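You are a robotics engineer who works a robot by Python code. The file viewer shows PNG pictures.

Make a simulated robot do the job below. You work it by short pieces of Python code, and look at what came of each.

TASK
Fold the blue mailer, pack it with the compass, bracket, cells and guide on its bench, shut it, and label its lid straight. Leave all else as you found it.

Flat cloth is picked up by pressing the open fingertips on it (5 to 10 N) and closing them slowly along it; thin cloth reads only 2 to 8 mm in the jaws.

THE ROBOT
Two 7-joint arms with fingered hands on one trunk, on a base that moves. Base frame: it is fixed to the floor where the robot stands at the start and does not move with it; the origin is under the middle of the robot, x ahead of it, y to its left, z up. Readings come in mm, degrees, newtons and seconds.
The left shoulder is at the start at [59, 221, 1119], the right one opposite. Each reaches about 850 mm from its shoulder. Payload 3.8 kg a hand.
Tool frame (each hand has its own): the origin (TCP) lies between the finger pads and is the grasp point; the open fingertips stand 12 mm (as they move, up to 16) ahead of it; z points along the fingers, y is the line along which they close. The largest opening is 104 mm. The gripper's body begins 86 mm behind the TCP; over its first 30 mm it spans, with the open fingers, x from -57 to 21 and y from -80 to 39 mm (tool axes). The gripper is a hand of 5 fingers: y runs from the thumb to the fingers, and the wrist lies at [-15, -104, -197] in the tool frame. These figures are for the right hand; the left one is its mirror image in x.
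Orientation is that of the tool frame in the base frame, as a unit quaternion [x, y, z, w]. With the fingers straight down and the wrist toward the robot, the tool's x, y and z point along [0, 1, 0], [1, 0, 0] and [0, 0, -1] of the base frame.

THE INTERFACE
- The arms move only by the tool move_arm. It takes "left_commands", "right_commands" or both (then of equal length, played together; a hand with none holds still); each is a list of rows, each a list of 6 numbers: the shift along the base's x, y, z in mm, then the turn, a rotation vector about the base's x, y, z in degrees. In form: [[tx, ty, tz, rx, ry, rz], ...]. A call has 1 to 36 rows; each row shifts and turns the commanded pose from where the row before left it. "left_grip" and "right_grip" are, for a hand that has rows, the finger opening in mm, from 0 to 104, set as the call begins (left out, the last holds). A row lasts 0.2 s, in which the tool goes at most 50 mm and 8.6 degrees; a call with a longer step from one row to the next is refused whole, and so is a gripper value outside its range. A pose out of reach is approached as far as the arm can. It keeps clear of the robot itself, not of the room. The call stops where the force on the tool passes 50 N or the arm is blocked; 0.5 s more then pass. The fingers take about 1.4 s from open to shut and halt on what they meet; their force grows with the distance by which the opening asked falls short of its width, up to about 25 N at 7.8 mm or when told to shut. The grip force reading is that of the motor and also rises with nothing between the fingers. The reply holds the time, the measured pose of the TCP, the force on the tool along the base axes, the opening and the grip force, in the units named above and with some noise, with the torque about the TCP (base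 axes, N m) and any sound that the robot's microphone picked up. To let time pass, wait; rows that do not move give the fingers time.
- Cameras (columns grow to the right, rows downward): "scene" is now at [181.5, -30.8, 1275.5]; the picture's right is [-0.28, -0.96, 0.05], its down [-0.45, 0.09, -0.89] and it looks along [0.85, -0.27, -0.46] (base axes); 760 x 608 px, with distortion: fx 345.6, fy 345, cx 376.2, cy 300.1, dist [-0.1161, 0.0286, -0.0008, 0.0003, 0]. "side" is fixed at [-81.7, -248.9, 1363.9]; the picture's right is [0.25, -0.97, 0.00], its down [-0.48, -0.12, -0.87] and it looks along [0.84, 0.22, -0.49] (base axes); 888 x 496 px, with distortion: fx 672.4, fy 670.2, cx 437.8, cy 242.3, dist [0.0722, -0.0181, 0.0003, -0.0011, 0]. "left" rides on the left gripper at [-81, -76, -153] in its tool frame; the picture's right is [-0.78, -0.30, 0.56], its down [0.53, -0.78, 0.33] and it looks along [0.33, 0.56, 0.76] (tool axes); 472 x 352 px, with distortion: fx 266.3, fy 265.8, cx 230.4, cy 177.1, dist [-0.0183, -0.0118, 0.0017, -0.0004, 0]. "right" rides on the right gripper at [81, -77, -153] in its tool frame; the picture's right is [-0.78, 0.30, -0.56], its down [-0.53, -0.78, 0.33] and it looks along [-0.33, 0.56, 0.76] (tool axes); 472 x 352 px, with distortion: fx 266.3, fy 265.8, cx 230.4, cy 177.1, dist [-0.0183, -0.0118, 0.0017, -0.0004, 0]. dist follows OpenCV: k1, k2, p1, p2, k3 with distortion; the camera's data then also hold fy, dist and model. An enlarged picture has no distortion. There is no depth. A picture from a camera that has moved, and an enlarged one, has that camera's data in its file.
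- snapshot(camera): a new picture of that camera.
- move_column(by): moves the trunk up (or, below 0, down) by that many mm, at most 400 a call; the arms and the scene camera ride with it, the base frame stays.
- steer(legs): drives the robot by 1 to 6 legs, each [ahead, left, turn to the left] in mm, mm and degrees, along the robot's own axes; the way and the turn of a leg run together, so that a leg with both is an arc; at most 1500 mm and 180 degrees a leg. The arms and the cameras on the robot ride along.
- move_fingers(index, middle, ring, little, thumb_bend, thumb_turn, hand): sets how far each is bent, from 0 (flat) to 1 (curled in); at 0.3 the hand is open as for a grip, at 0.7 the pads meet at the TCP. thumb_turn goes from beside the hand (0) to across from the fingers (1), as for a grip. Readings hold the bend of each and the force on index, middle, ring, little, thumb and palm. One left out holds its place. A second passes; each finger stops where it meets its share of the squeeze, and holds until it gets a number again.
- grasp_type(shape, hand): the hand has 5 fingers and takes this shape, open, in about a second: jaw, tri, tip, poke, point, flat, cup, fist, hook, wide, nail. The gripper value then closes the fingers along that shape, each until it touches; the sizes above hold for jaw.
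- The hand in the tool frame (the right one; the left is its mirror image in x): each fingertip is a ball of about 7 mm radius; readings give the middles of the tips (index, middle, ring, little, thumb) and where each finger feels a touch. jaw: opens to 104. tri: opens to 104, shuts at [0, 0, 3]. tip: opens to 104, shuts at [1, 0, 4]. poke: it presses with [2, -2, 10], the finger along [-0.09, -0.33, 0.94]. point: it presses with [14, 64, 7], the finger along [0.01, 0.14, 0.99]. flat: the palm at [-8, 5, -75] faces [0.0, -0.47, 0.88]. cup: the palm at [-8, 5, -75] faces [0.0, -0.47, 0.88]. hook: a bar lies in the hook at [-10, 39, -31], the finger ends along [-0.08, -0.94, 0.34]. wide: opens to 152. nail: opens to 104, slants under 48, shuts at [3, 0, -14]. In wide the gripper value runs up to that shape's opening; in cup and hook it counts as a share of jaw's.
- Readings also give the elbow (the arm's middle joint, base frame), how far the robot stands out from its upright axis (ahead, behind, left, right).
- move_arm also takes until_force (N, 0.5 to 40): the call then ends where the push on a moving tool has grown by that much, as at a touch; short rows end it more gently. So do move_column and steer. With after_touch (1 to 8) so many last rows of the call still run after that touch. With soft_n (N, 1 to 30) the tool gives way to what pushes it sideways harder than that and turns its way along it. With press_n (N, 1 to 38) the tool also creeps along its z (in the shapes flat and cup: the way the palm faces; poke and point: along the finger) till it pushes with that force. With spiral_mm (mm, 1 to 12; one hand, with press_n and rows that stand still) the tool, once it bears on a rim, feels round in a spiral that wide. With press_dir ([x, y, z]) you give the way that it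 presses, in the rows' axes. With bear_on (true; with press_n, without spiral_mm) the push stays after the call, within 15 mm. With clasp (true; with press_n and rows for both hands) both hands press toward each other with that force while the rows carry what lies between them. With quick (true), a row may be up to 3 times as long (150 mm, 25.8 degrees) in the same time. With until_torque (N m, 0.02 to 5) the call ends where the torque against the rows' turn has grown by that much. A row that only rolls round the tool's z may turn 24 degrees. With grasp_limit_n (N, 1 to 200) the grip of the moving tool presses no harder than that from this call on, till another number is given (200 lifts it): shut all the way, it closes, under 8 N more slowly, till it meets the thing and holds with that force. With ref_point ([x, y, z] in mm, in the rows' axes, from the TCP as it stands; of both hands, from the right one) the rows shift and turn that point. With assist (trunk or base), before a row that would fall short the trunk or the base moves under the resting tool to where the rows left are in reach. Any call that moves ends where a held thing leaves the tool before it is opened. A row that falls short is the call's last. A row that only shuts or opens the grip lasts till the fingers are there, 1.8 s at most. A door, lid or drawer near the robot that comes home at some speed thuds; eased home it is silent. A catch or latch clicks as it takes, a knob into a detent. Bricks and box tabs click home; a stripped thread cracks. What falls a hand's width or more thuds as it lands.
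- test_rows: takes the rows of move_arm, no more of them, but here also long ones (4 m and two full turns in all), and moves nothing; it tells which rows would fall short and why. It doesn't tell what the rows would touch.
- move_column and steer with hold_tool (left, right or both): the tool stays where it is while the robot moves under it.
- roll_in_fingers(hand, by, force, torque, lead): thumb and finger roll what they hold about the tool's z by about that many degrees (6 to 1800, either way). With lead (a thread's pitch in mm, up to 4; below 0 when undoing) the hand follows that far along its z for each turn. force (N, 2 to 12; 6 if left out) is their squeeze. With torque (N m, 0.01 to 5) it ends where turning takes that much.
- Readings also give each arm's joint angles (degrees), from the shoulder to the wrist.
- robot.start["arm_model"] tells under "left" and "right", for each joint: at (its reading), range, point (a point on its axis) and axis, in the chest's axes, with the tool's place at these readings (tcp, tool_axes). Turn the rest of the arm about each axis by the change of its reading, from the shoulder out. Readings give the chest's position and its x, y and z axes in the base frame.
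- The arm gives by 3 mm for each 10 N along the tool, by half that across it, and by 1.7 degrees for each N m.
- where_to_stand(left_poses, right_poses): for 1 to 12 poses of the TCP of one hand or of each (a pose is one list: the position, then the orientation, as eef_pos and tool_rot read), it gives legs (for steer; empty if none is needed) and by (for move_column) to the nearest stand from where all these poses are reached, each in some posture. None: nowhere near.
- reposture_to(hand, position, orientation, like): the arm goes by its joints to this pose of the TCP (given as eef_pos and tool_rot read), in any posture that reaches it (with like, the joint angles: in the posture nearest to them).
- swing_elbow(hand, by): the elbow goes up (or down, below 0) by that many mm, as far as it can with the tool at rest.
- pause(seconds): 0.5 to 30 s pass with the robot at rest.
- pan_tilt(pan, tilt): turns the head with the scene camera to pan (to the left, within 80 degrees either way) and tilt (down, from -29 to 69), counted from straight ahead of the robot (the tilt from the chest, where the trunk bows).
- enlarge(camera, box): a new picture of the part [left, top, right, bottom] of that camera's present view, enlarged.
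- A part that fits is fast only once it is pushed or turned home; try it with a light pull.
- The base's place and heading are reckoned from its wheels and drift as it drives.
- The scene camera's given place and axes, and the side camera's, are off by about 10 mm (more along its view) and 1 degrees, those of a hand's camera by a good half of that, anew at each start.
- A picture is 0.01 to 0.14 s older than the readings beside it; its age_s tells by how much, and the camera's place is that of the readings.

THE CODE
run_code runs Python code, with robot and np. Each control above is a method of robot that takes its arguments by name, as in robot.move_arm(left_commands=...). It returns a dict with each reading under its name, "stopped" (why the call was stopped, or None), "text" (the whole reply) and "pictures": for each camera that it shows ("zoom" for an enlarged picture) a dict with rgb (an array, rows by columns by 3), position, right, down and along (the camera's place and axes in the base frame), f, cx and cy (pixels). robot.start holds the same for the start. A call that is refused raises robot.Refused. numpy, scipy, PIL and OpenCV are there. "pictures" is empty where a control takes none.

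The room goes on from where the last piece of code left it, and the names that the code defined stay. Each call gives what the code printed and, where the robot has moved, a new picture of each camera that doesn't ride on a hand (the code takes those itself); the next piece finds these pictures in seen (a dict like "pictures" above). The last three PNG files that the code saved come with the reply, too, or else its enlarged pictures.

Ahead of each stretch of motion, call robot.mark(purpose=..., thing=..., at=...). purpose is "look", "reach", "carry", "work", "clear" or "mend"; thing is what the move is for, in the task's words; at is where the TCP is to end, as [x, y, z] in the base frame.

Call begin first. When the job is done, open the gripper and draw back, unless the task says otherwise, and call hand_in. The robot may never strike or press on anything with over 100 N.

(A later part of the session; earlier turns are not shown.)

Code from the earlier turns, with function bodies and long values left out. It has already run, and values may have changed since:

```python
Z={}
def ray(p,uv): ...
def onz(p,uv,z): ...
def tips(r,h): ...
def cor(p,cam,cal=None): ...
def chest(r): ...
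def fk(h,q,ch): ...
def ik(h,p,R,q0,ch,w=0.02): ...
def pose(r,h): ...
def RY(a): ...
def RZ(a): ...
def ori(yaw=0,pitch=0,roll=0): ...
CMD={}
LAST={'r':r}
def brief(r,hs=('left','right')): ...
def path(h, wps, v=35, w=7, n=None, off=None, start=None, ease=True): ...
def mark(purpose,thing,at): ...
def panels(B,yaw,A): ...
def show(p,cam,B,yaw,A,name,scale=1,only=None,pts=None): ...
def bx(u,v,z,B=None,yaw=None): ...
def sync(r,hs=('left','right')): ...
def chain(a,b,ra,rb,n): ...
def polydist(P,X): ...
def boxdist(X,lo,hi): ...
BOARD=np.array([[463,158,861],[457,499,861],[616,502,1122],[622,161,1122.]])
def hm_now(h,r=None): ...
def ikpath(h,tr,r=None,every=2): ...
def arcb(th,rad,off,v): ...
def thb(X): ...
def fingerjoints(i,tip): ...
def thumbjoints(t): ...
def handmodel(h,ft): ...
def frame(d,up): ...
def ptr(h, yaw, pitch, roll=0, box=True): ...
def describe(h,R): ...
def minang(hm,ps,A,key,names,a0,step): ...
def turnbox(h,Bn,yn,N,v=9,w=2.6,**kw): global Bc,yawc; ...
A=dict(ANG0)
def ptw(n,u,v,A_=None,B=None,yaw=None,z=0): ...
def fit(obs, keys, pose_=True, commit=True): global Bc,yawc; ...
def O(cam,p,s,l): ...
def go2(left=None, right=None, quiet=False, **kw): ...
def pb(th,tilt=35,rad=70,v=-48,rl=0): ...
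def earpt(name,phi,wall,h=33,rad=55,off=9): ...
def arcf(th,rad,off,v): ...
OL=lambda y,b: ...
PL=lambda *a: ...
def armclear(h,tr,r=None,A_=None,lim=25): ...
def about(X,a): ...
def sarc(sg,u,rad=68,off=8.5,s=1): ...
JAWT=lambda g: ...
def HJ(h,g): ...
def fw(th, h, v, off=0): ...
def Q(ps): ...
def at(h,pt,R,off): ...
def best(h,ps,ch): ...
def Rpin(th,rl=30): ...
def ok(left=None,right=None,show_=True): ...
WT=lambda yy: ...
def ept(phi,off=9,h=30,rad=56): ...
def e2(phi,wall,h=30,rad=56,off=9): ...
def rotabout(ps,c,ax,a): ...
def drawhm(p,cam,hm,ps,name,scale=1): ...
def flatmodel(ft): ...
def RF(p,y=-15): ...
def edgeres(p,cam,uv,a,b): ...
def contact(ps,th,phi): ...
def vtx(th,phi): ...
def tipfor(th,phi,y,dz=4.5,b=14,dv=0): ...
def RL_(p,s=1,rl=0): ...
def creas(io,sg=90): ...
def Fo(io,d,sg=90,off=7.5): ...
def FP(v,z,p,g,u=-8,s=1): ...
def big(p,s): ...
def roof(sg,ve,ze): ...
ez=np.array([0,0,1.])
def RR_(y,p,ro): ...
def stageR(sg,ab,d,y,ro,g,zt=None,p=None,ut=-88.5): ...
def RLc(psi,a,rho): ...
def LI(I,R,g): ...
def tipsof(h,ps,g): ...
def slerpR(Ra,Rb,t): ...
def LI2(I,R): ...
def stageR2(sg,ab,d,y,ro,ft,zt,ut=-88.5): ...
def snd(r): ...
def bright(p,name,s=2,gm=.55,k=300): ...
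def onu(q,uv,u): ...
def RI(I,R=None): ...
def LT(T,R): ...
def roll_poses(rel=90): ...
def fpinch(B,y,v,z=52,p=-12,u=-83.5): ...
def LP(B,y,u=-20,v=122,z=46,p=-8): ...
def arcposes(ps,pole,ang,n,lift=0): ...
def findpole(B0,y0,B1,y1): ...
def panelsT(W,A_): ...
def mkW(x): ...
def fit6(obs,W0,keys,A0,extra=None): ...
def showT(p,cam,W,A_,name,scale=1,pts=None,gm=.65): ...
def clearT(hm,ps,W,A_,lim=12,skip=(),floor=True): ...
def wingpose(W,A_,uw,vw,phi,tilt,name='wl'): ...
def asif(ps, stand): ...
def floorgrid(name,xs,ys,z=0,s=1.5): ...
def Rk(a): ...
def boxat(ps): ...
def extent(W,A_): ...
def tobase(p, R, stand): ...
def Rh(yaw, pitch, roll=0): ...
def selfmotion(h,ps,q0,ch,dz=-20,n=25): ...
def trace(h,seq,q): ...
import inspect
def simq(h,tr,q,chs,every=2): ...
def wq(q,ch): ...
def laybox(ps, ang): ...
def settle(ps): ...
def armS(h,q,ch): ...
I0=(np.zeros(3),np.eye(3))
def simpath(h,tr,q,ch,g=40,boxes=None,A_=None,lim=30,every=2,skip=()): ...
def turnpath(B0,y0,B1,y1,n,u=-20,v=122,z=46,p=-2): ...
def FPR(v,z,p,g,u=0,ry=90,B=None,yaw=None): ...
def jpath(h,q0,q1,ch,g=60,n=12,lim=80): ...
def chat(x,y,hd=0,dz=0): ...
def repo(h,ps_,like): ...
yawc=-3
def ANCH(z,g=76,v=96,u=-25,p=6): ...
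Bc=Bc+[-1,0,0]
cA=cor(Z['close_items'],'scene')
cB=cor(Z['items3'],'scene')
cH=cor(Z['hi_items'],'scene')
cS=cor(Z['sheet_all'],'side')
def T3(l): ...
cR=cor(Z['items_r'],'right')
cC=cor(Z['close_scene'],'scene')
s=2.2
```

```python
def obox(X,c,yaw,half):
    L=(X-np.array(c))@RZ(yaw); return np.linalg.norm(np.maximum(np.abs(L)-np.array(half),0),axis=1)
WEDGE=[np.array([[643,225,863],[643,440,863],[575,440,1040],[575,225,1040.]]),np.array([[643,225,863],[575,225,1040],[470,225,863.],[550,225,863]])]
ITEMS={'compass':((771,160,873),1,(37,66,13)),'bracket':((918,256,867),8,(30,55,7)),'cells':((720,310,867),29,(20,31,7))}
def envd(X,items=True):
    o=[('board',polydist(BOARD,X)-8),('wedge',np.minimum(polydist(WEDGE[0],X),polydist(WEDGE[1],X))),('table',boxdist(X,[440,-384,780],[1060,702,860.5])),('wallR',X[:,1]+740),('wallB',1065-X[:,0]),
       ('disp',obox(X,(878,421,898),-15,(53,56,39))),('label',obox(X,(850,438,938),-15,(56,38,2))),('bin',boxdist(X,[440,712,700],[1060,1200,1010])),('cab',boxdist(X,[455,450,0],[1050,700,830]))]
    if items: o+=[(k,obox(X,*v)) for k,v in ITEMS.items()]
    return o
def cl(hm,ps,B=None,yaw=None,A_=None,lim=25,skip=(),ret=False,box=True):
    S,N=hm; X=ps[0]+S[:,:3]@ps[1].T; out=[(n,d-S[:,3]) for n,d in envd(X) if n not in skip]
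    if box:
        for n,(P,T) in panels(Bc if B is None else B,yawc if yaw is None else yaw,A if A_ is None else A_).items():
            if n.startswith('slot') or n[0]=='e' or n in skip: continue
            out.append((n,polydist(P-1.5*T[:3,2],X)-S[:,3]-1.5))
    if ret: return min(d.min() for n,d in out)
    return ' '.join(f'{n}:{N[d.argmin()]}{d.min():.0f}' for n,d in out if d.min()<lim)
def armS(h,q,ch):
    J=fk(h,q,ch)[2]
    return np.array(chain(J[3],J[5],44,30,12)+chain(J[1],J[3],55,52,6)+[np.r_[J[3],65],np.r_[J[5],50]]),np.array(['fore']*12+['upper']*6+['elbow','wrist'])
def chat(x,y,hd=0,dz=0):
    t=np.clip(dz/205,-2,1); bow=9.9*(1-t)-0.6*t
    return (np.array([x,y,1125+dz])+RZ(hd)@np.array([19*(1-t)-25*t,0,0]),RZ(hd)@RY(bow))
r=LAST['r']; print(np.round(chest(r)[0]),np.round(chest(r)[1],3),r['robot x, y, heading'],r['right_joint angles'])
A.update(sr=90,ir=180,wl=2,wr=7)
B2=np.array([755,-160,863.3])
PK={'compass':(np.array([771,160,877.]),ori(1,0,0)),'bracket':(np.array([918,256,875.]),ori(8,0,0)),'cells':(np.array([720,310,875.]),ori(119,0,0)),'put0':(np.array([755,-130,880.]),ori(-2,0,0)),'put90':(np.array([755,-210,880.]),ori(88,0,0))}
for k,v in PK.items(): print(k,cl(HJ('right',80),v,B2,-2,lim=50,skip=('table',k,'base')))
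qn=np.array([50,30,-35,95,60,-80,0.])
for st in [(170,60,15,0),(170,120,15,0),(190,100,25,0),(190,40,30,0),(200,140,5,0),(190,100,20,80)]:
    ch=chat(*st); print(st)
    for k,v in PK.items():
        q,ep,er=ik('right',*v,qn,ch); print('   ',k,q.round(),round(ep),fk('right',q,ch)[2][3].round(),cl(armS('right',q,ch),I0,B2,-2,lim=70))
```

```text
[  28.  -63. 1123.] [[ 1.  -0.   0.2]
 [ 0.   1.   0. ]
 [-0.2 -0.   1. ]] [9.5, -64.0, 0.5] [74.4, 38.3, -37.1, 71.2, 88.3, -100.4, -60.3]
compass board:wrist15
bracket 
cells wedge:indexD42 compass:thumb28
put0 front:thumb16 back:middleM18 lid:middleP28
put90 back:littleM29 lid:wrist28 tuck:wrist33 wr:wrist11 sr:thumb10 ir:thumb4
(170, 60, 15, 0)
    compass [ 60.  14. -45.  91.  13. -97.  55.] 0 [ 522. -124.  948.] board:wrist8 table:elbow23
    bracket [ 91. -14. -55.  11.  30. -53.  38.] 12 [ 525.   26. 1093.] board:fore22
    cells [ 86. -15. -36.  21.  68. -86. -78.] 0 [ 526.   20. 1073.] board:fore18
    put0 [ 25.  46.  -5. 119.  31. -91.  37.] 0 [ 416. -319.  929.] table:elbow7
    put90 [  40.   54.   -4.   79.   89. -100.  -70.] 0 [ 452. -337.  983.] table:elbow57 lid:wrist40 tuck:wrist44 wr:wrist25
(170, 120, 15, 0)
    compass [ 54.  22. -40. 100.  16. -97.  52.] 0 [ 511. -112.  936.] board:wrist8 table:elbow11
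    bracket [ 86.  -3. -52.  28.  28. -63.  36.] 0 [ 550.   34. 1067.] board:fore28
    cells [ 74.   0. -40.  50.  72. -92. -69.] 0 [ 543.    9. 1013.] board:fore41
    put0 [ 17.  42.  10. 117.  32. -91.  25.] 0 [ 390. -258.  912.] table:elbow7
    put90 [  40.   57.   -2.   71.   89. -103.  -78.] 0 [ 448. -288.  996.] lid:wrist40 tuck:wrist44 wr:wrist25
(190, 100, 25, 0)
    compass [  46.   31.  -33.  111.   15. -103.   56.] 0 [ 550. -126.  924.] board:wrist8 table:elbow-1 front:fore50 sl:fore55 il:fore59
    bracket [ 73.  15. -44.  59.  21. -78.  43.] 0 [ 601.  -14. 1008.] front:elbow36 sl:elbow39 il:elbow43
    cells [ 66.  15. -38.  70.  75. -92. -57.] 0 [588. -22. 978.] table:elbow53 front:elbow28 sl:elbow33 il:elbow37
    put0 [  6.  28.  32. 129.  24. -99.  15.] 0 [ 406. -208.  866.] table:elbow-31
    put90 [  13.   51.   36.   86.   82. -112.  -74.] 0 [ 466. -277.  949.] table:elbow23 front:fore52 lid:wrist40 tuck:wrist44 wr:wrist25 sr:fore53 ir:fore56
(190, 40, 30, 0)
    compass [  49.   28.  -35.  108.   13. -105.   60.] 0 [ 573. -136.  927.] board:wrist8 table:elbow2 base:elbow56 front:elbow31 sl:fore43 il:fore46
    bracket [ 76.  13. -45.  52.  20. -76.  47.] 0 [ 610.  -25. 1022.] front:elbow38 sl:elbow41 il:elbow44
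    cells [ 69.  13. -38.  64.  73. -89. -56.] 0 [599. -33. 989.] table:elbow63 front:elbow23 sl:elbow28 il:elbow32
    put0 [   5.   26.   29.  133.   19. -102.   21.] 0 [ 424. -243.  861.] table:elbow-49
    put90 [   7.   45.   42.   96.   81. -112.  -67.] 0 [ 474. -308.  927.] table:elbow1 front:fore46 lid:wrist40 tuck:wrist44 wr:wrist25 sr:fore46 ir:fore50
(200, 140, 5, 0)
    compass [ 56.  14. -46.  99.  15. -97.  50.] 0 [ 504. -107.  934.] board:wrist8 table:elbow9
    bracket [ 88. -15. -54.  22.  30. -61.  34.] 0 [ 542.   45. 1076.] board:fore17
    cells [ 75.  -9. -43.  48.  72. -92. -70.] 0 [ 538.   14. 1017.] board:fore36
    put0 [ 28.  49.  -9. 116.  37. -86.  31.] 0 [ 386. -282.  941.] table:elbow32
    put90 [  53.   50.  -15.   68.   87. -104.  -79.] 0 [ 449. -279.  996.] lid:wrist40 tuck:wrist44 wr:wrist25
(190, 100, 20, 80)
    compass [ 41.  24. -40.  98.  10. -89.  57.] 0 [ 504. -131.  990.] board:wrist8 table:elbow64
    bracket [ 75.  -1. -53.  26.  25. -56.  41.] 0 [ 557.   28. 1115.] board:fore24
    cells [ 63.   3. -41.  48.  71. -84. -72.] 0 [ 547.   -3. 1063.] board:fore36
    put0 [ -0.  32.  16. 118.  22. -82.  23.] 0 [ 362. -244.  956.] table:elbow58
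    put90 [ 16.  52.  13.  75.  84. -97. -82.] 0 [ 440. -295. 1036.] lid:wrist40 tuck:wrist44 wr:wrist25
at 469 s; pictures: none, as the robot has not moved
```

```python
PK={'compass':(np.array([771,160,877.]),ori(4,0,18)),'bracket':(np.array([918,256,875.]),ori(8,0,15)),'cells':(np.array([720,310,875.]),ori(119,-3,0)),'put0':(np.array([755,-130,880.]),ori(-2,0,12)),'put60':(np.array([750,-215,880.]),ori(50,0,0))}
for k,v in PK.items(): print(k,cl(HJ('right',80 if k not in('put60',) else 66),v,B2,-2,lim=60,skip=('table',k,'base')))
res=[]
for x in (170,200):
  for y in (60,110,160):
    for hd in (10,25,40):
      for dz in (0,60,120):
        ch=chat(x,y,hd,dz); sc=[]; qs=[]
        for k,v in PK.items():
            q,ep,er=ik('right',*v,np.array([60,35,-45,80,50,-80,0.]),ch)
            sc.append(min(cl(armS('right',q,ch),I0,B2,-2,ret=True,skip=('wr','tuck')),2*(q[3]-10),3*(140-q[3]),4*(114-abs(q[5])))-10*ep); qs.append(q)
        res.append((min(sc),(x,y,hd,dz),np.round(sc)))
res.sort(key=lambda a:-a[0])
for a in res[:12]: print(a)
ch=chat(*res[0][1])
for k,v in PK.items():
    q,ep,er=ik('right',*v,np.array([60,35,-45,80,50,-80,0.]),ch); print('   ',k,q.round(),round(ep),fk('right',q,ch)[2][3].round(),cl(armS('right',q,ch),I0,B2,-2,lim=80))
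```

```text
compass board:wrist44
bracket compass:thumb52
cells wedge:indexD43 compass:thumb27
put0 front:thumb16 back:middleM18 lid:middleP30
put60 front:thumb37 back:littleD19 lid:littleP25 wr:palm53 sr:thumb21 ir:thumb14
(np.float64(53.83864108188315), (170, 60, 40, 120), array([54., 85., 57., 64., 88.]))
(np.float64(53.68879101984409), (170, 160, 40, 120), array([54., 84., 57., 81., 88.]))
(np.float64(53.67700042520224), (200, 160, 40, 120), array([54., 81., 70., 74., 88.]))
(np.float64(51.3777737308767), (170, 110, 40, 120), array([51., 89., 59., 75., 88.]))
(np.float64(48.76811703370406), (200, 160, 25, 120), array([54., 77., 49., 81., 88.]))
(np.float64(47.81582020837722), (200, 110, 25, 120), array([54., 77., 48., 74., 88.]))
(np.float64(46.911084594890376), (200, 60, 40, 120), array([54., 81., 73., 47., 88.]))
(np.float64(43.23370625127579), (200, 110, 40, 120), array([43., 77., 73., 58., 88.]))
(np.float64(39.215807893677265), (200, 60, 25, 120), array([54., 44., 39., 67., 88.]))
(np.float64(35.65759651051521), (200, 160, 10, 60), array([36., 65., 37., 63., 88.]))
(np.float64(34.14424579114339), (170, 110, 25, 60), array([36., 80., 52., 34., 41.]))
(np.float64(30.82182179538739), (170, 60, 25, 60), array([37., 48., 44., 31., 38.]))
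    compass [  7.  30.  -4. 107.  13. -70.  55.] 0 [ 464. -168.  990.] board:wrist54 table:elbow65
    bracket [ 53.  29. -35.  52.  29. -52.  49.] 0 [ 582.  -46. 1087.] 
    cells [ 51.  24. -34.  57.  78. -77. -70.] 0 [ 571.  -30. 1075.] board:fore57
    put0 [  76.  114. -109.  119.   33.  -30.   88.] 0 [ 448. -359. 1261.] 
    put60 [  99.  122. -120.   99.  114.  -37.  -51.] 0 [ 403. -373. 1216.]
at 469 s; pictures: none, as the robot has not moved
```

```python
def simp(h,tr,q,ch,g=80,B=None,yaw=None,lim=30,every=3,skip=(),A_=None):
    hm=HJ(h,g) if np.isscalar(g) else g
    for i,(p,R) in enumerate(tr):
        q,ep,er=ik(h,p,R,q,ch)
        a=cl(hm,(p,R),B,yaw,A_,lim,skip); b=cl(armS(h,q,ch),I0,B,yaw,A_,lim+15)
        if i%every==0 or ep>1 or i==len(tr)-1: print('  ',i,np.round(p),np.round(q),round(ep),'elb',np.round(fk(h,q,ch)[2][3]),a,'|',b)
    return q
up=lambda ps,d:(ps[0]+ez*d,ps[1])
for st in [(195,140,25,120),(185,130,18,110)]:
    ch=chat(*st); print(st)
    q=ik('right',*up(PK['put0'],110),np.array([50,35,-35,95,50,-80,0.]),ch)[0]; s0=up(PK['put0'],110)
    for k,pk in (('compass','put0'),('bracket','put0'),('cells','put60')):
        print(k)
        tr=path('right',[((750,60,985),slerpR(PK[pk][1],PK[k][1],.6)),up(PK[k],70),PK[k]],start=s0,v=45); q=simp('right',tr,q,ch,80,B2,-2,skip=('table',k),every=4)
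        tr=path('right',[up(PK[k],70),((750,60,985),slerpR(PK[pk][1],PK[k][1],.6)),up(PK[pk],110),PK[pk]],start=PK[k],v=45); q=simp('right',tr,q,ch,70,B2,-2,skip=('table',k,'base'),every=5); s0=up(PK[pk],110)
    break
```

```text
(195, 140, 25, 120)
compass
   0 [ 754. -110.  990.] [  2.  22.  40. 122.  33. -94.  10.] 0 elb [ 387. -155.  979.]  | 
   4 [750.  57. 985.] [  9.  15.  15. 125.  18. -94.  25.] 0 elb [404. -97. 966.]  | 
   8 [771. 160. 897.] [ 11.   8.   1. 109.   9. -76.  29.] 0 elb [396. -57. 960.]  | table:elbow44
   9 [771. 160. 877.] [ 10.   8.   1. 107.   8. -72.  29.] 0 elb [390. -59. 958.]  | table:elbow45
   0 [771. 160. 896.] [ 11.   8.   1. 109.   9. -76.  29.] 0 elb [396. -57. 960.]  | table:elbow44
   5 [750.  23. 987.] [  8.  16.  20. 126.  21. -94.  22.] 0 elb [ 399. -108.  967.]  | 
   10 [ 755. -130.  934.] [ -2.  18.  41. 117.  32. -86.   4.] 0 elb [ 361. -144.  969.] front:thumb25 back:middleM28 lid:middleM28 | 
   12 [ 755. -130.  880.] [ -4.  14.  40. 112.  30. -77.   0.] 0 elb [ 341. -134.  963.] front:thumb19 back:middleM22 | 
bracket
   0 [ 754. -111.  990.] [  3.  21.  40. 121.  32. -95.   9.] 0 elb [ 389. -150.  977.]  | 
   4 [750.  51. 985.] [ 10.  15.  15. 125.  18. -95.  21.] 0 elb [406. -97. 967.]  | 
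   8 [837. 189. 973.] [ 32.   9.  -2.  96.   8. -84.  26.] 0 elb [ 484.  -17. 1002.]  | 
   12 [918. 256. 894.] [ 48.   4.  -5.  56.   7. -60.  24.] 0 elb [ 529.   31. 1054.]  | board:fore41
   13 [918. 256. 875.] [ 48.   4.  -5.  53.   7. -57.  24.] 0 elb [ 528.   32. 1053.]  | board:fore42
   0 [918. 256. 895.] [ 48.   4.  -5.  56.   7. -60.  24.] 0 elb [ 529.   31. 1054.]  | board:fore40
   5 [801. 153. 978.] [ 24.  10.   2. 108.  10. -89.  25.] 0 elb [456. -40. 984.]  | 
   10 [752. -51. 988.] [  6.  17.  32. 124.  26. -96.  12.] 0 elb [ 394. -124.  970.]  | 
   15 [ 755. -130.  880.] [ -3.  12.  41. 112.  29. -78.  -2.] 0 elb [ 343. -125.  961.] front:thumb19 back:middleM22 | 
cells
   0 [ 755. -130.  990.] [  4.  22.  43. 119.  34. -95.   3.] 0 elb [ 392. -152.  979.] lid:middleM28 | 
   4 [ 755. -113.  990.] [  5.  27.  42. 113.  49. -96. -18.] 0 elb [ 404. -170.  991.] lid:littleD25 | 
   8 [754. -64. 989.] [  9.  31.  33. 108.  60. -99. -36.] 0 elb [ 429. -175. 1004.] lid:littleD28 wl:littleD28 | 
   12 [751.  17. 986.] [  19.   32.   17.  101.   66. -103.  -50.] 0 elb [ 470. -156. 1017.]  | 
   16 [740. 159. 979.] [  36.   23.   -4.   90.   65. -105.  -60.] 0 elb [ 518.  -79. 1030.]  | 
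   20 [720. 310. 931.] [ 48.   8. -19.  66.  59. -96. -71.] 0 elb [ 534.   20. 1055.]  | board:fore21
   22 [720. 310. 875.] [ 46.   7. -20.  60.  58. -91. -77.] 0 elb [ 525.   20. 1046.] compass:thumb27 | board:fore29
   0 [720. 310. 894.] [ 47.   8. -20.  62.  58. -93. -75.] 0 elb [ 528.   19. 1048.]  | board:fore26
   5 [742. 161. 979.] [  36.   23.   -3.   90.   64. -105.  -59.] 0 elb [ 517.  -76. 1029.]  | 
   10 [750. -55. 988.] [  15.   33.   28.  101.   66. -107.  -53.] 0 elb [ 455. -173. 1016.]  | 
   15 [ 750. -215.  936.] [  3.  33.  50.  93.  58. -99. -57.] 0 elb [ 408. -200. 1009.] back:littleD25 lid:littleD24 sr:thumb23 ir:thumb17 | 
   17 [ 750. -215.  880.] [  1.  29.  48.  89.  56. -93. -62.] 0 elb [ 396. -190.  998.] back:littleD18 lid:littleP25 sr:thumb20 ir:thumb13 |
at 469 s; pictures: none, as the robot has not moved
```

```python
r=LAST['r']; sync(r); pL,RL0=pose(r,'left'); pR,RR0=pose(r,'right'); ch=chest(r)
trL=path('left',[(pL+ez*60,RL0),(pL+ez*112+[-8,0,0],RL0),((470,40,1000),ori(-70,0)),((330,220,930),ori(-35,0)),((195,320,735),ori(-5,0))],v=40,w=7)
q=simp('left',trL,np.array(r['left_joint angles']),ch,84,lim=25,every=2)
pin=(bx(-12,-123.5,48),ori(yawc+90,2))
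trR=path('right',[(pR+ez*14,RR0),(bx(-9,-125,104),ori(yawc+90,3)),(bx(-12,-123.5,85),pin[1]),pin],v=14,w=7)
q=simp('right',trR,np.array(r['right_joint angles']),ch,32,lim=15,every=1)
ok(left=trL,right=trR)
```

```text
0 [582. -42. 891.] [ 79.  20. -59.  69.  88. -83. -52.] 0 elb [ 337.  234. 1031.] table:middleD14 base:middleD11 sl:thumb14 il:thumb18 | 
   2 [580. -42. 963.] [ 86.  19. -56.  69.  91. -89. -48.] 0 elb [ 345.  232. 1061.]  | 
   4 [534. -16. 997.] [ 83.  30. -52.  88.  92. -88. -33.] 0 elb [ 324.  286. 1055.]  | 
   6 [ 479.   31. 1000.] [ 75.  47. -47. 110.  92. -83. -15.] 0 elb [ 271.  356. 1044.]  | 
   8 [428.  89. 993.] [ 67.  66. -41. 127.  94. -76.  -4.] 0 elb [ 192.  418. 1062.]  | 
   10 [386. 150. 971.] [ 63.  94. -42. 138. 102. -58.  -4.] 0 elb [  79.  451. 1133.]  | 
   11 [365. 179. 957.] [ 66. 105. -50. 141. 106. -52.  -7.] 3 elb [  31.  446. 1162.]  | 
   12 [343. 207. 940.] [ 75. 112. -63. 141. 108. -50. -12.] 9 elb [  -4.  439. 1163.]  | 
   13 [319. 230. 921.] [ 86. 118. -78. 141. 108. -51. -16.] 16 elb [ -39.  430. 1148.]  | 
   14 [296. 251. 898.] [ 96. 125. -93. 141. 105. -53. -20.] 20 elb [ -76.  414. 1124.]  | 
   15 [275. 269. 871.] [ 104.  133. -105.  141.  101.  -53.  -24.] 22 elb [-113.  390. 1096.]  | 
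   16 [255. 285. 842.] [ 109.  142. -114.  141.   95.  -53.  -28.] 21 elb [-145.  357. 1072.]  | 
   17 [236. 298. 811.] [  95.  144. -116.  141.   96.  -37.  -32.] 17 elb [-155.  350. 1120.]  | 
   18 [217. 309. 779.] [  88.  144. -122.  141.   89.  -23.  -29.] 12 elb [-154.  349. 1147.]  | 
   19 [203. 317. 750.] [  86.  144. -128.  141.   70.  -16.  -14.] 5 elb [-155.  347. 1150.]  | 
   20 [195. 320. 735.] [  87.  144. -132.  141.   53.  -15.    0.] 1 elb [-156.  346. 1147.]  | 
   0 [ 586. -297.  956.] [  75.   38.  -37.   71.   88. -101.  -60.] 0 elb [ 297. -450. 1035.] sr:middleD1 ir:middleD-1 | 
   1 [ 586. -297.  967.] [  76.   38.  -37.   71.   89. -102.  -60.] 0 elb [ 299. -449. 1040.] sr:middleD12 ir:middleD11 | 
   2 [ 584. -283.  967.] [  75.   37.  -37.   72.   89. -101.  -58.] 0 elb [ 300. -446. 1037.]  | 
   3 [ 581. -278.  957.] [ 73.  38. -36.  74.  89. -99. -58.] 0 elb [ 296. -449. 1030.] ir:middleD12 | 
   4 [ 581. -278.  943.] [ 72.  38. -37.  75.  89. -98. -58.] 0 elb [ 292. -450. 1023.] sr:thumbD13 ir:middleD10 | 
   5 [ 581. -278.  929.] [ 70.  38. -37.  75.  89. -97. -59.] 0 elb [ 289. -451. 1018.] sr:thumbD13 ir:middleD10 | 
   6 [ 581. -278.  918.] [ 69.  39. -37.  75.  88. -96. -60.] 0 elb [ 286. -452. 1013.] sr:thumbD13 ir:middleD10 | 
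   7 [ 581. -278.  911.] [ 68.  39. -37.  75.  88. -95. -60.] 0 elb [ 285. -452. 1011.] sr:thumbD13 ir:middleD10 | 
21 rows: left hand would fall short: row 13, 14, 15, 16, 17, 18, 19, 20, 21 (row 13: joint 4 at its end (1 is at the shoulder); short by 20.0 mm and 3.0 degrees; another posture of the arm reaches the last pose; with assist the robot looks for a place from which the rows are in reach)
at 469 s; pictures: scene, side
```

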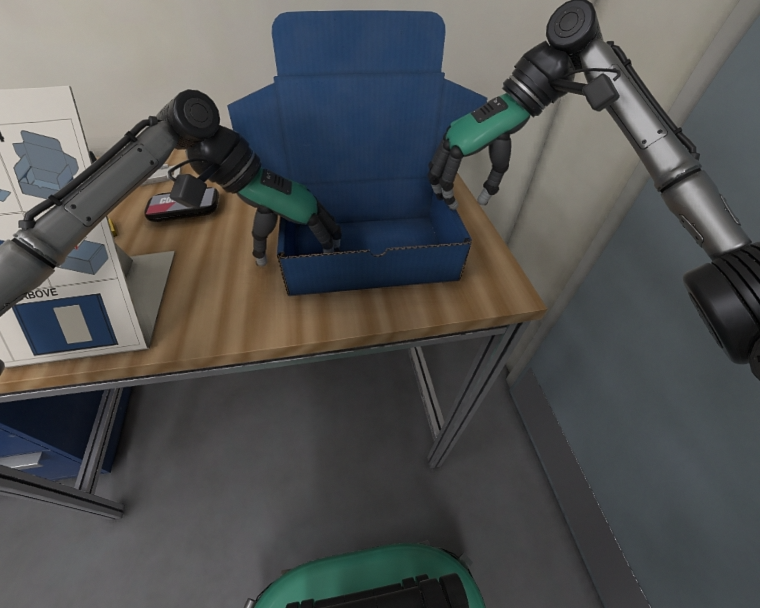

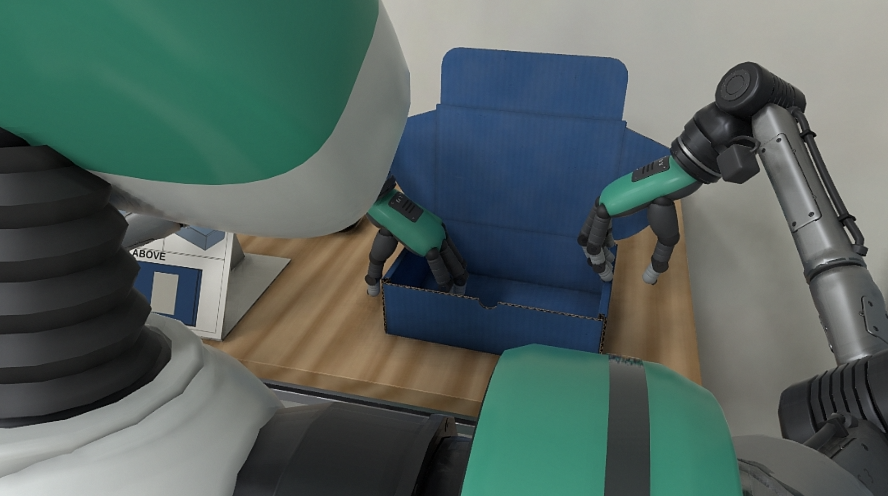

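```python
trL=path('left',[(pL+ez*60,RL0),(pL+ez*112+[-8,0,0],RL0),((490,-40,1022),ori(-95,0)),((365,-36,1030),ori(-95,0))],v=32,w=7)
q=simp('left',trL,np.array(r['left_joint angles']),ch,84,lim=25,every=3)
if ok(left=trL,right=trR):
    mark('reach','blue mailer',pin[0])
    r=go2(left=trL,right=trR); print(r['left_joint angles']); snd(r)
    ps=robot.snapshot(camera='scene')['pictures']['scene']; pr=robot.snapshot(camera='right')['pictures']['right']
    show(ps,'scene',Bc,yawc,A,'a.png',1.5,pts=tips(r,'right')); show(pr,'right',Bc,yawc,A,'b.png',2,only=['sr','ir','base'])
```

```text
0 [582. -42. 888.] [ 79.  20. -59.  69.  88. -83. -52.] 0 elb [ 337.  233. 1029.] table:middleD10 base:middleD8 sl:thumb12 il:thumb16 | 
   3 [578. -42. 977.] [ 87.  19. -56.  69.  91. -90. -47.] 0 elb [ 346.  232. 1068.]  | 
   6 [ 500.  -40. 1021.] [ 84.  28. -51.  91.  97. -91. -35.] 0 elb [ 330.  275. 1058.]  | 
   9 [ 406.  -38. 1029.] [ 79.  36. -48. 113. 100. -89. -21.] 0 elb [ 306.  312. 1047.]  | 
   11 [ 365.  -36. 1030.] [ 78.  39. -46. 122. 101. -88. -15.] 0 elb [ 297.  325. 1045.]  | 
12 rows: every row is in reach
left off by [-0.2  1.6 -4.1]
right off by [-0.1 -1.  -4.3]
t 472.4 stopped: None
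  left [364.8, -34.4, 1025.9] F [0.3, 0.0, 0.1] M [0.0, -0.03, 0.0] gap 84.4 gf 0.1 ff [0.1, 0.0, 0.0, 0.1, 0.0, 0.0] elb [ 296.  324. 1044.]
  right [580.5, -279.2, 907.0] F [-0.4, 0.4, -0.5] M [0.03, 0.02, -0.02] gap 31.8 gf 0.1 ff [0.1, 0.0, 0.0, 0.0, 0.0, 0.1] elb [ 285. -455. 1007.]
  extra {"left joints allow a turn about the tool's z of": [160.0, -210.0], "right joints allow a turn about the tool's z of": [230.0, -70.0]}
[77.2, 39.3, -46.1, 122.8, 101.0, -88.4, -15.3]
SOUND: []
at 472 s; pictures: scene, side, a.png, b.png
```

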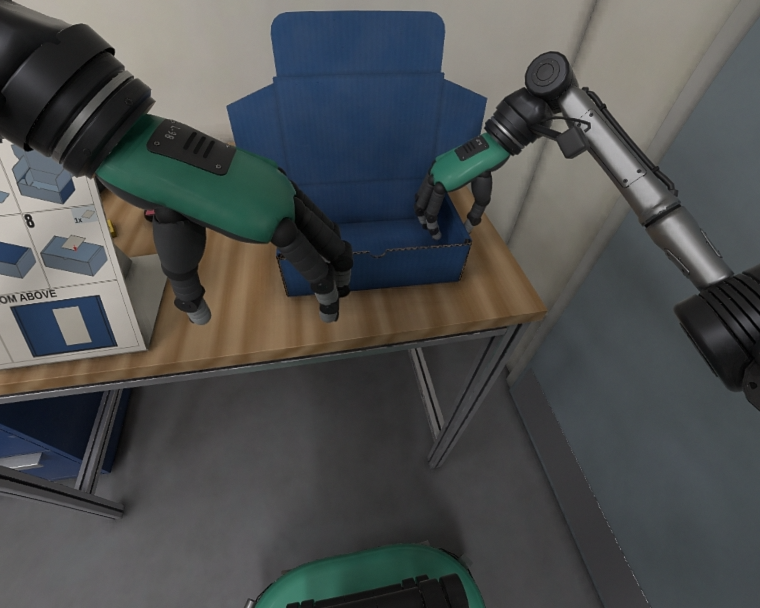

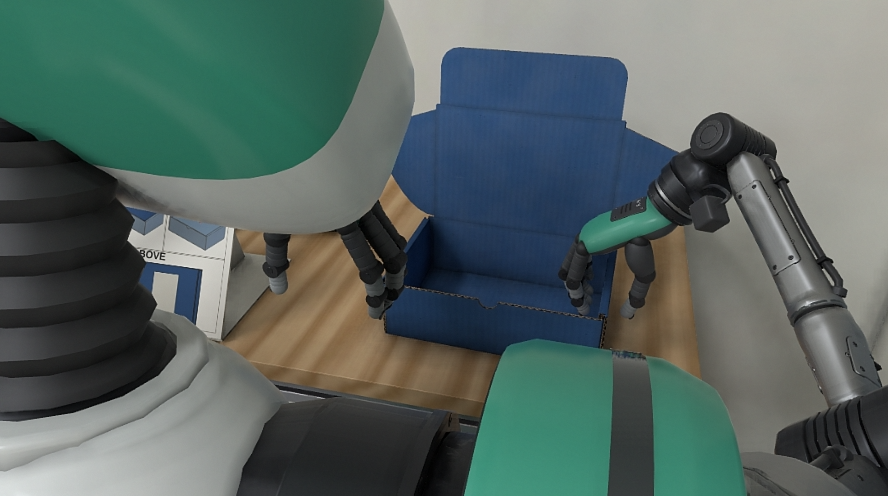

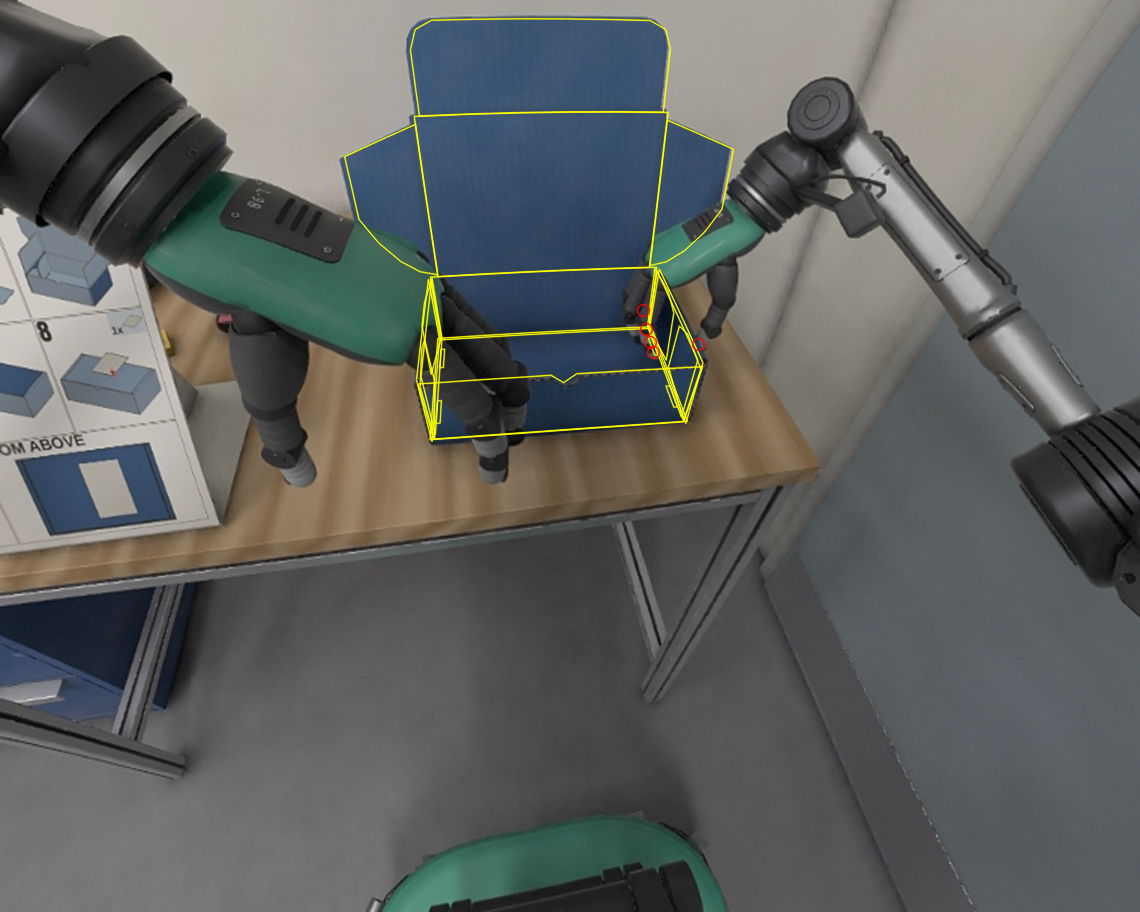

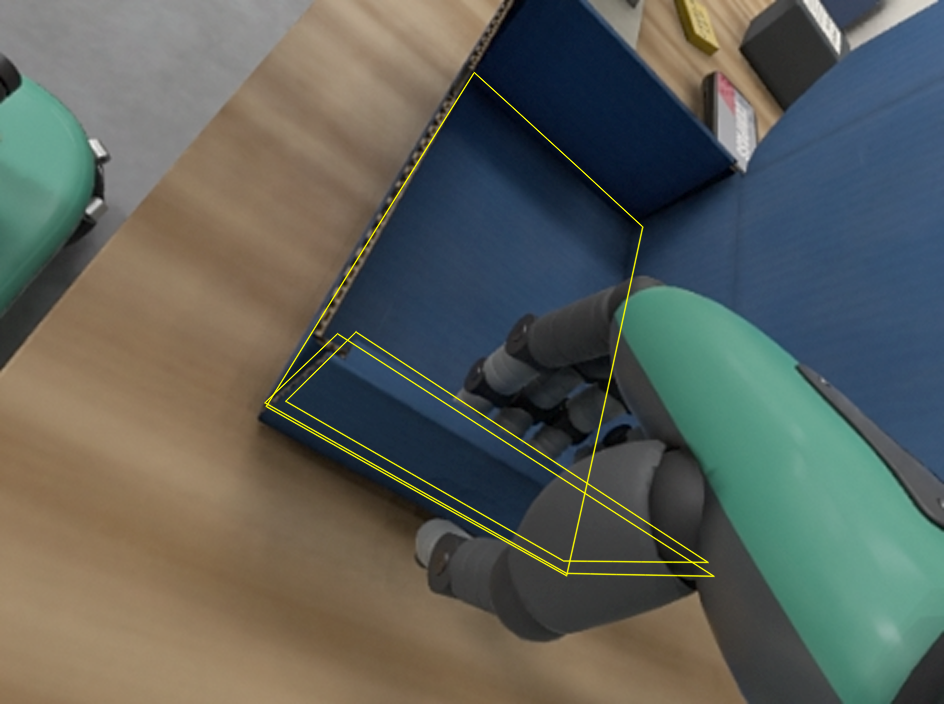

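```python
r=robot.move_arm(right_commands=[[0]*6,[0,0,1.5,0,0,0],[0,0,1.5,0,0,0]],right_grip=0); sync(r); brief(r,('right',))
p0=pose(r,'right')
if r['right_grasp_force']>15 and r['right_ft_force'][2]<1.5:
    mark('carry','blue mailer',p0[0]+[152,8,0])
    r=robot.steer(legs=[[140,-24,3]]); sync(r); brief(r); print(r['robot x, y, heading']); snd(r)
    p1=pose(r,'right'); M=p1[1]@p0[1].T; Bc=np.r_[(p1[0]+M@(Bc-p0[0]))[:2],863.3]; yawc+=np.degrees(np.arctan2(M[1,0],M[0,0])); print(Bc,yawc)
    ps=robot.snapshot(camera='scene')['pictures']['scene']; pr=robot.snapshot(camera='right')['pictures']['right']
    show(ps,'scene',Bc,yawc,A,'a.png',1.5,pts=tips(r,'right')); show(pr,'right',Bc,yawc,A,'b.png',2,only=['sr','ir','base'])
```

```text
t 474.6 stopped: None
  right [581.0, -279.5, 910.5] F [-0.4, -0.5, -0.2] M [0.04, 0.06, 0.03] gap 1.1 gf 24.7 ff [16.6, 4.4, 2.3, 0.8, 24.0, 0.0] elb [ 288. -452. 1009.]
  extra {'right_touch': [[6.5, 3.3, 4.7], [-10.0, 1.0, 3.3], [-26.5, -1.1, -0.1], [-41.7, -2.6, -12.8], [0.9, -7.0, 2.7]], "right joints allow a turn about the tool's z of": [240.0, -70.0]}
t 476.6 stopped: None
  left [503.9, -35.8, 1026.7] F [0.3, 0.4, 0.1] M [0.02, -0.04, 0.03] gap 84.4 gf 0.0 ff [0.0, 0.0, 0.1, 0.0, 0.0, 0.0] elb [ 416.  320. 1045.]
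  right [732.5, -269.3, 912.9] F [-0.1, 0.8, -0.2] M [0.03, 0.04, 0.01] gap 0.9 gf 24.9 ff [16.4, 3.3, 3.0, 0.6, 23.5, 0.0] elb [ 449. -459. 1014.]
  extra {'right_touch': [[6.2, 2.6, 5.2], [-10.9, 1.5, 4.5], [-27.1, 0.3, -0.4], [-40.8, -1.9, -12.1], [1.1, -7.5, 3.1]]}
[152.8, -87.5, 3.3]
SOUND: []
[ 745.3 -144.6  863.3] -0.594489606409788
at 477 s; pictures: scene, side, a.png, b.png
```

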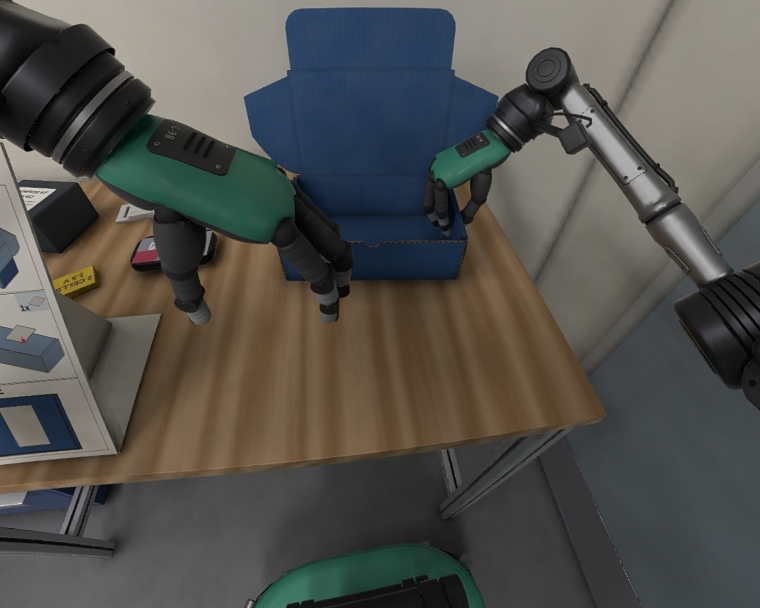

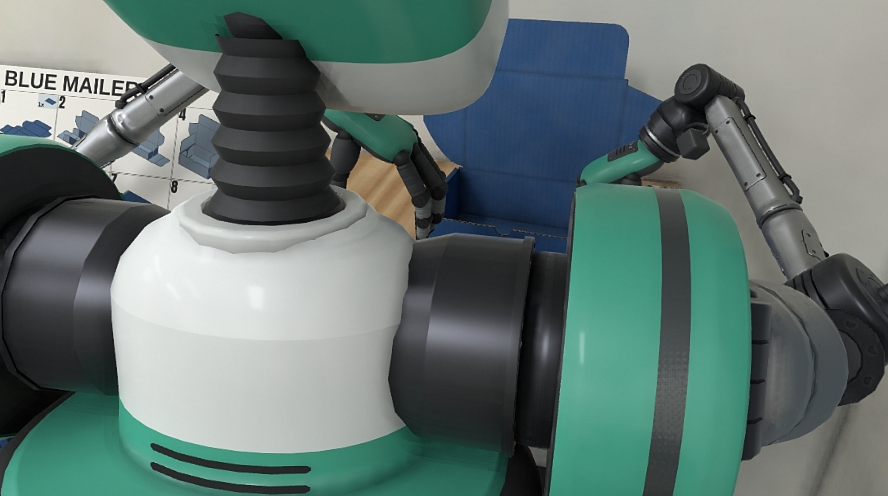

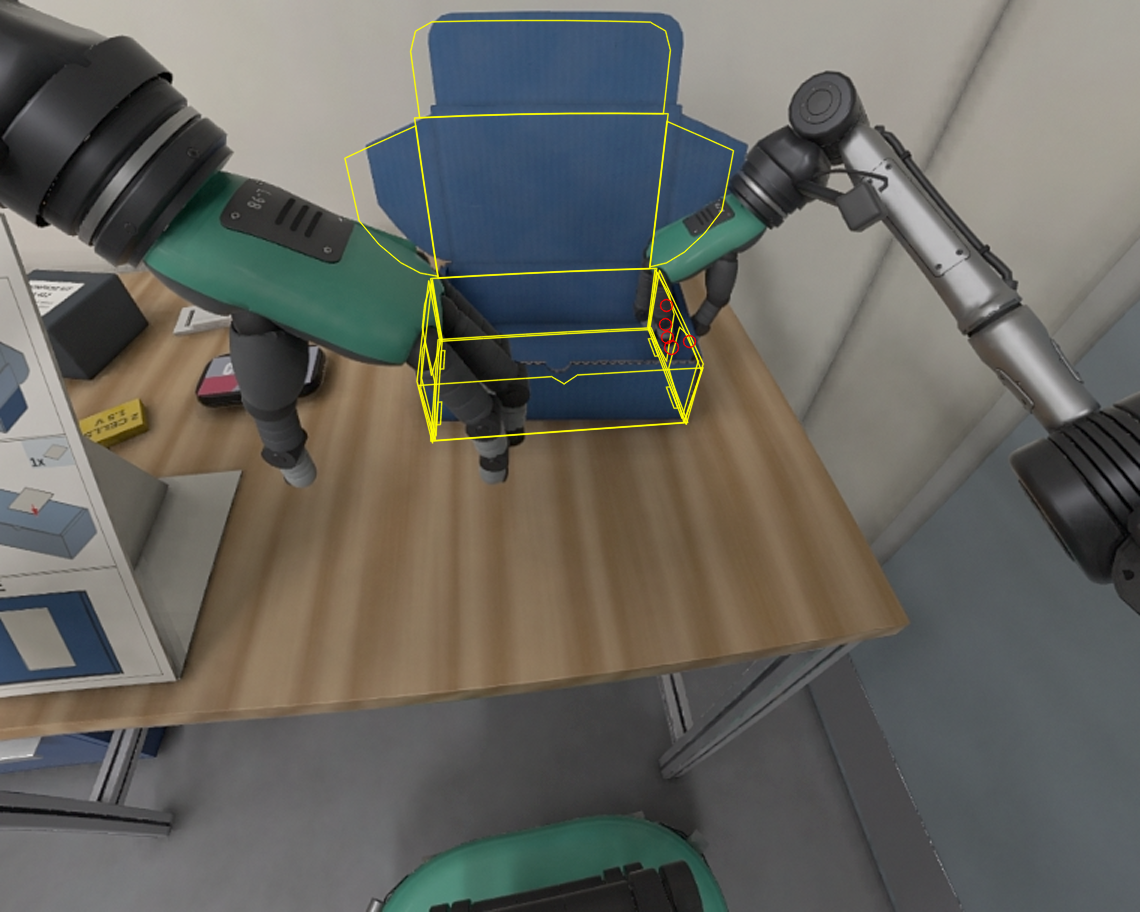

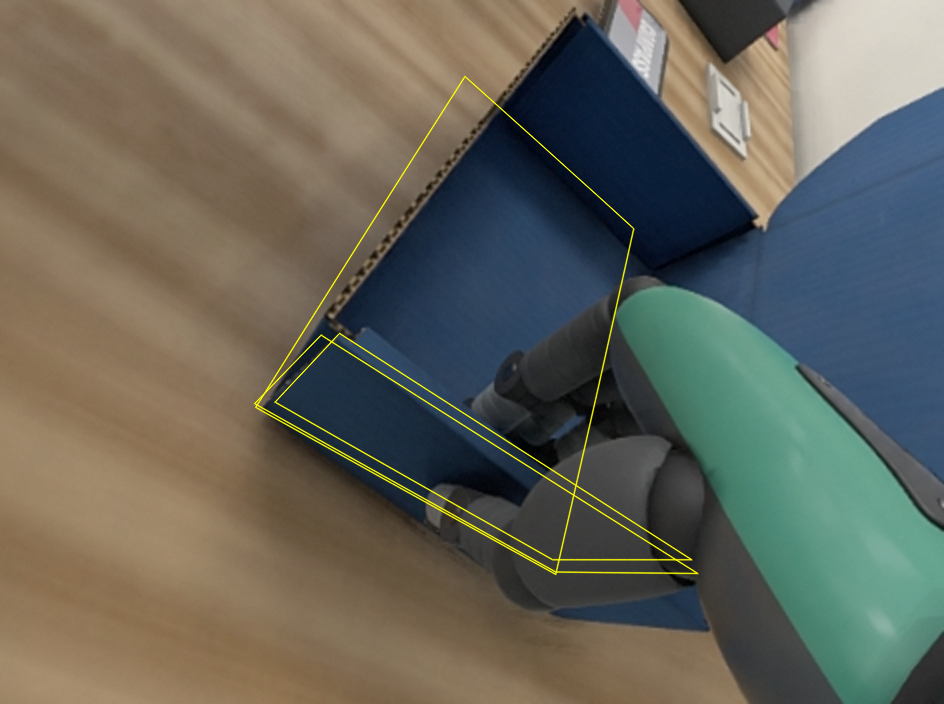

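```python
obs=O('scene',ps,1.5,[(430,419,'base',-79,125.5),(688,418,'base',-79,-125.5),(366,146,'wl',280,182),(747,143,'wr',280,-182),(431,106,'lid',309.5,114.5),(681,105,'lid',309.5,-114.5),(700,359,'front',-156,-122.5)])
obs+=O('right',pr,2,[(573,10,'front',-156,122.5),(328,318,'front',-156,-122.5),(763,230,'back',156,122.5)])
fit(obs,['lid'])
def legto(st,r=None):
    x,y,hd=(r or LAST['r'])['robot x, y, heading']; d=RZ(-hd)@[st[0]-x,st[1]-y,0]; return [float(round(d[0],1)),float(round(d[1],1)),float(round(st[2]-hd,1))]
def ride(ps,s0,s1,dz=0):
    M=RZ(s1[2]-s0[2]); return (np.array([s1[0],s1[1],dz])+M@(ps[0]-[s0[0],s0[1],0]),M@ps[1])
S0=tuple(r['robot x, y, heading']); S1=(190,130,30)
goal=(np.array([722,70,1100.]),ori(10,0,10)); pre=ride(goal,S1,S0,-120); print(pre[0])
pR,RR0=pose(r,'right'); CMD['right']=(pR,RR0)
trR=[CMD['right']]*2+path('right',[(pR+ez*35,RR0),(pR+[-8,0,66],RR0),((680,-320,985),ori(55,0,3)),pre],v=30,w=8)
q=simp('right',trR,np.array(r['right_joint angles']),chest(r),46,lim=25,every=2); ok(right=trR)
qL=np.array(r['left_joint angles'])
for t in (0,.25,.5,.75,1):
    s=tuple(np.array(S0)*(1-t)+np.array(S1)*t); ch=chat(*s,120); pr_=ride(pre,S0,s,120); pl_=ride(CMD['left'],S0,s,120)
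    q=ik('right',*pr_,q,ch)[0]; qL=ik('left',*pl_,qL,ch)[0]
    print(t,pr_[0].round(),q.round(),cl(HJ('right',46),pr_,lim=70),cl(armS('right',q,ch),I0,lim=70),'|L',cl(HJ('left',84),pl_,lim=70),cl(armS('left',qL,ch),I0,lim=70))
```

```text
fit [ 763.3 -151.2  863.3] -5.8 {'lid': np.float64(0.1)} res [ 1.2 -0.9 -3.8 -1.3  1.8 -2.2 -1.   4.4  2.8  0.5 -0.2  3.8 -1.5  2.4 -0.  -0.1  1.3  3.7 -1.4 -5. ]
[ 601.1 -380.1  980. ]
   0 [ 732. -269.  913.] [ 68.  39. -37.  75.  88. -96. -60.] 0 elb [ 448. -457. 1012.] sr:thumbD17 ir:indexD19 | 
   2 [ 732. -269.  926.] [ 69.  38. -36.  75.  88. -97. -59.] 0 elb [ 451. -456. 1017.] sr:thumbD17 ir:indexD19 | 
   4 [ 726. -269.  977.] [  74.   38.  -35.   76.   90. -102.  -55.] 0 elb [ 459. -456. 1036.]  | 
   6 [ 702. -291.  984.] [ 67.  47. -30.  89.  91. -96. -41.] 0 elb [ 425. -494. 1026.]  | 
   8 [ 686. -313.  985.] [ 59.  55. -25.  98.  90. -89. -26.] 0 elb [ 389. -525. 1024.]  | 
   10 [ 669. -330.  985.] [ 51.  64. -20. 108.  89. -82. -11.] 0 elb [ 349. -552. 1033.]  | 
   12 [ 651. -346.  985.] [ 40.  74. -13. 116.  87. -74.   5.] 0 elb [ 307. -577. 1060.]  | 
   14 [ 635. -359.  984.] [ 17.  77.   9. 124.  80. -73.  23.] 0 elb [ 277. -584. 1062.]  | 
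   16 [ 619. -371.  983.] [  9.  70.  20. 130.  69. -82.  38.] 0 elb [ 265. -578. 1030.]  | 
   18 [ 604. -379.  981.] [  5.  68.  24. 136.  62. -89.  53.] 0 elb [ 258. -574. 1017.]  | 
   19 [ 601. -380.  980.] [  5.  67.  24. 137.  60. -90.  56.] 0 elb [ 257. -574. 1016.]  | 
20 rows: every row is in reach
0 [ 601. -380. 1100.] [  9.  70.  12. 132.  59. -88.  58.]   |L  
0.25 [ 641. -272. 1100.] [  9.  70.  12. 132.  59. -88.  58.]   |L  
0.5 [ 675. -160. 1100.] [  9.  70.  12. 132.  59. -88.  58.]   |L  
0.75 [ 702.  -46. 1100.] [  9.  70.  12. 132.  59. -88.  58.]   |L board:littleD68 
1 [ 722.   70. 1100.] [  9.  70.  12. 132.  59. -88.  58.]   |L
at 477 s; pictures: scene, side
```

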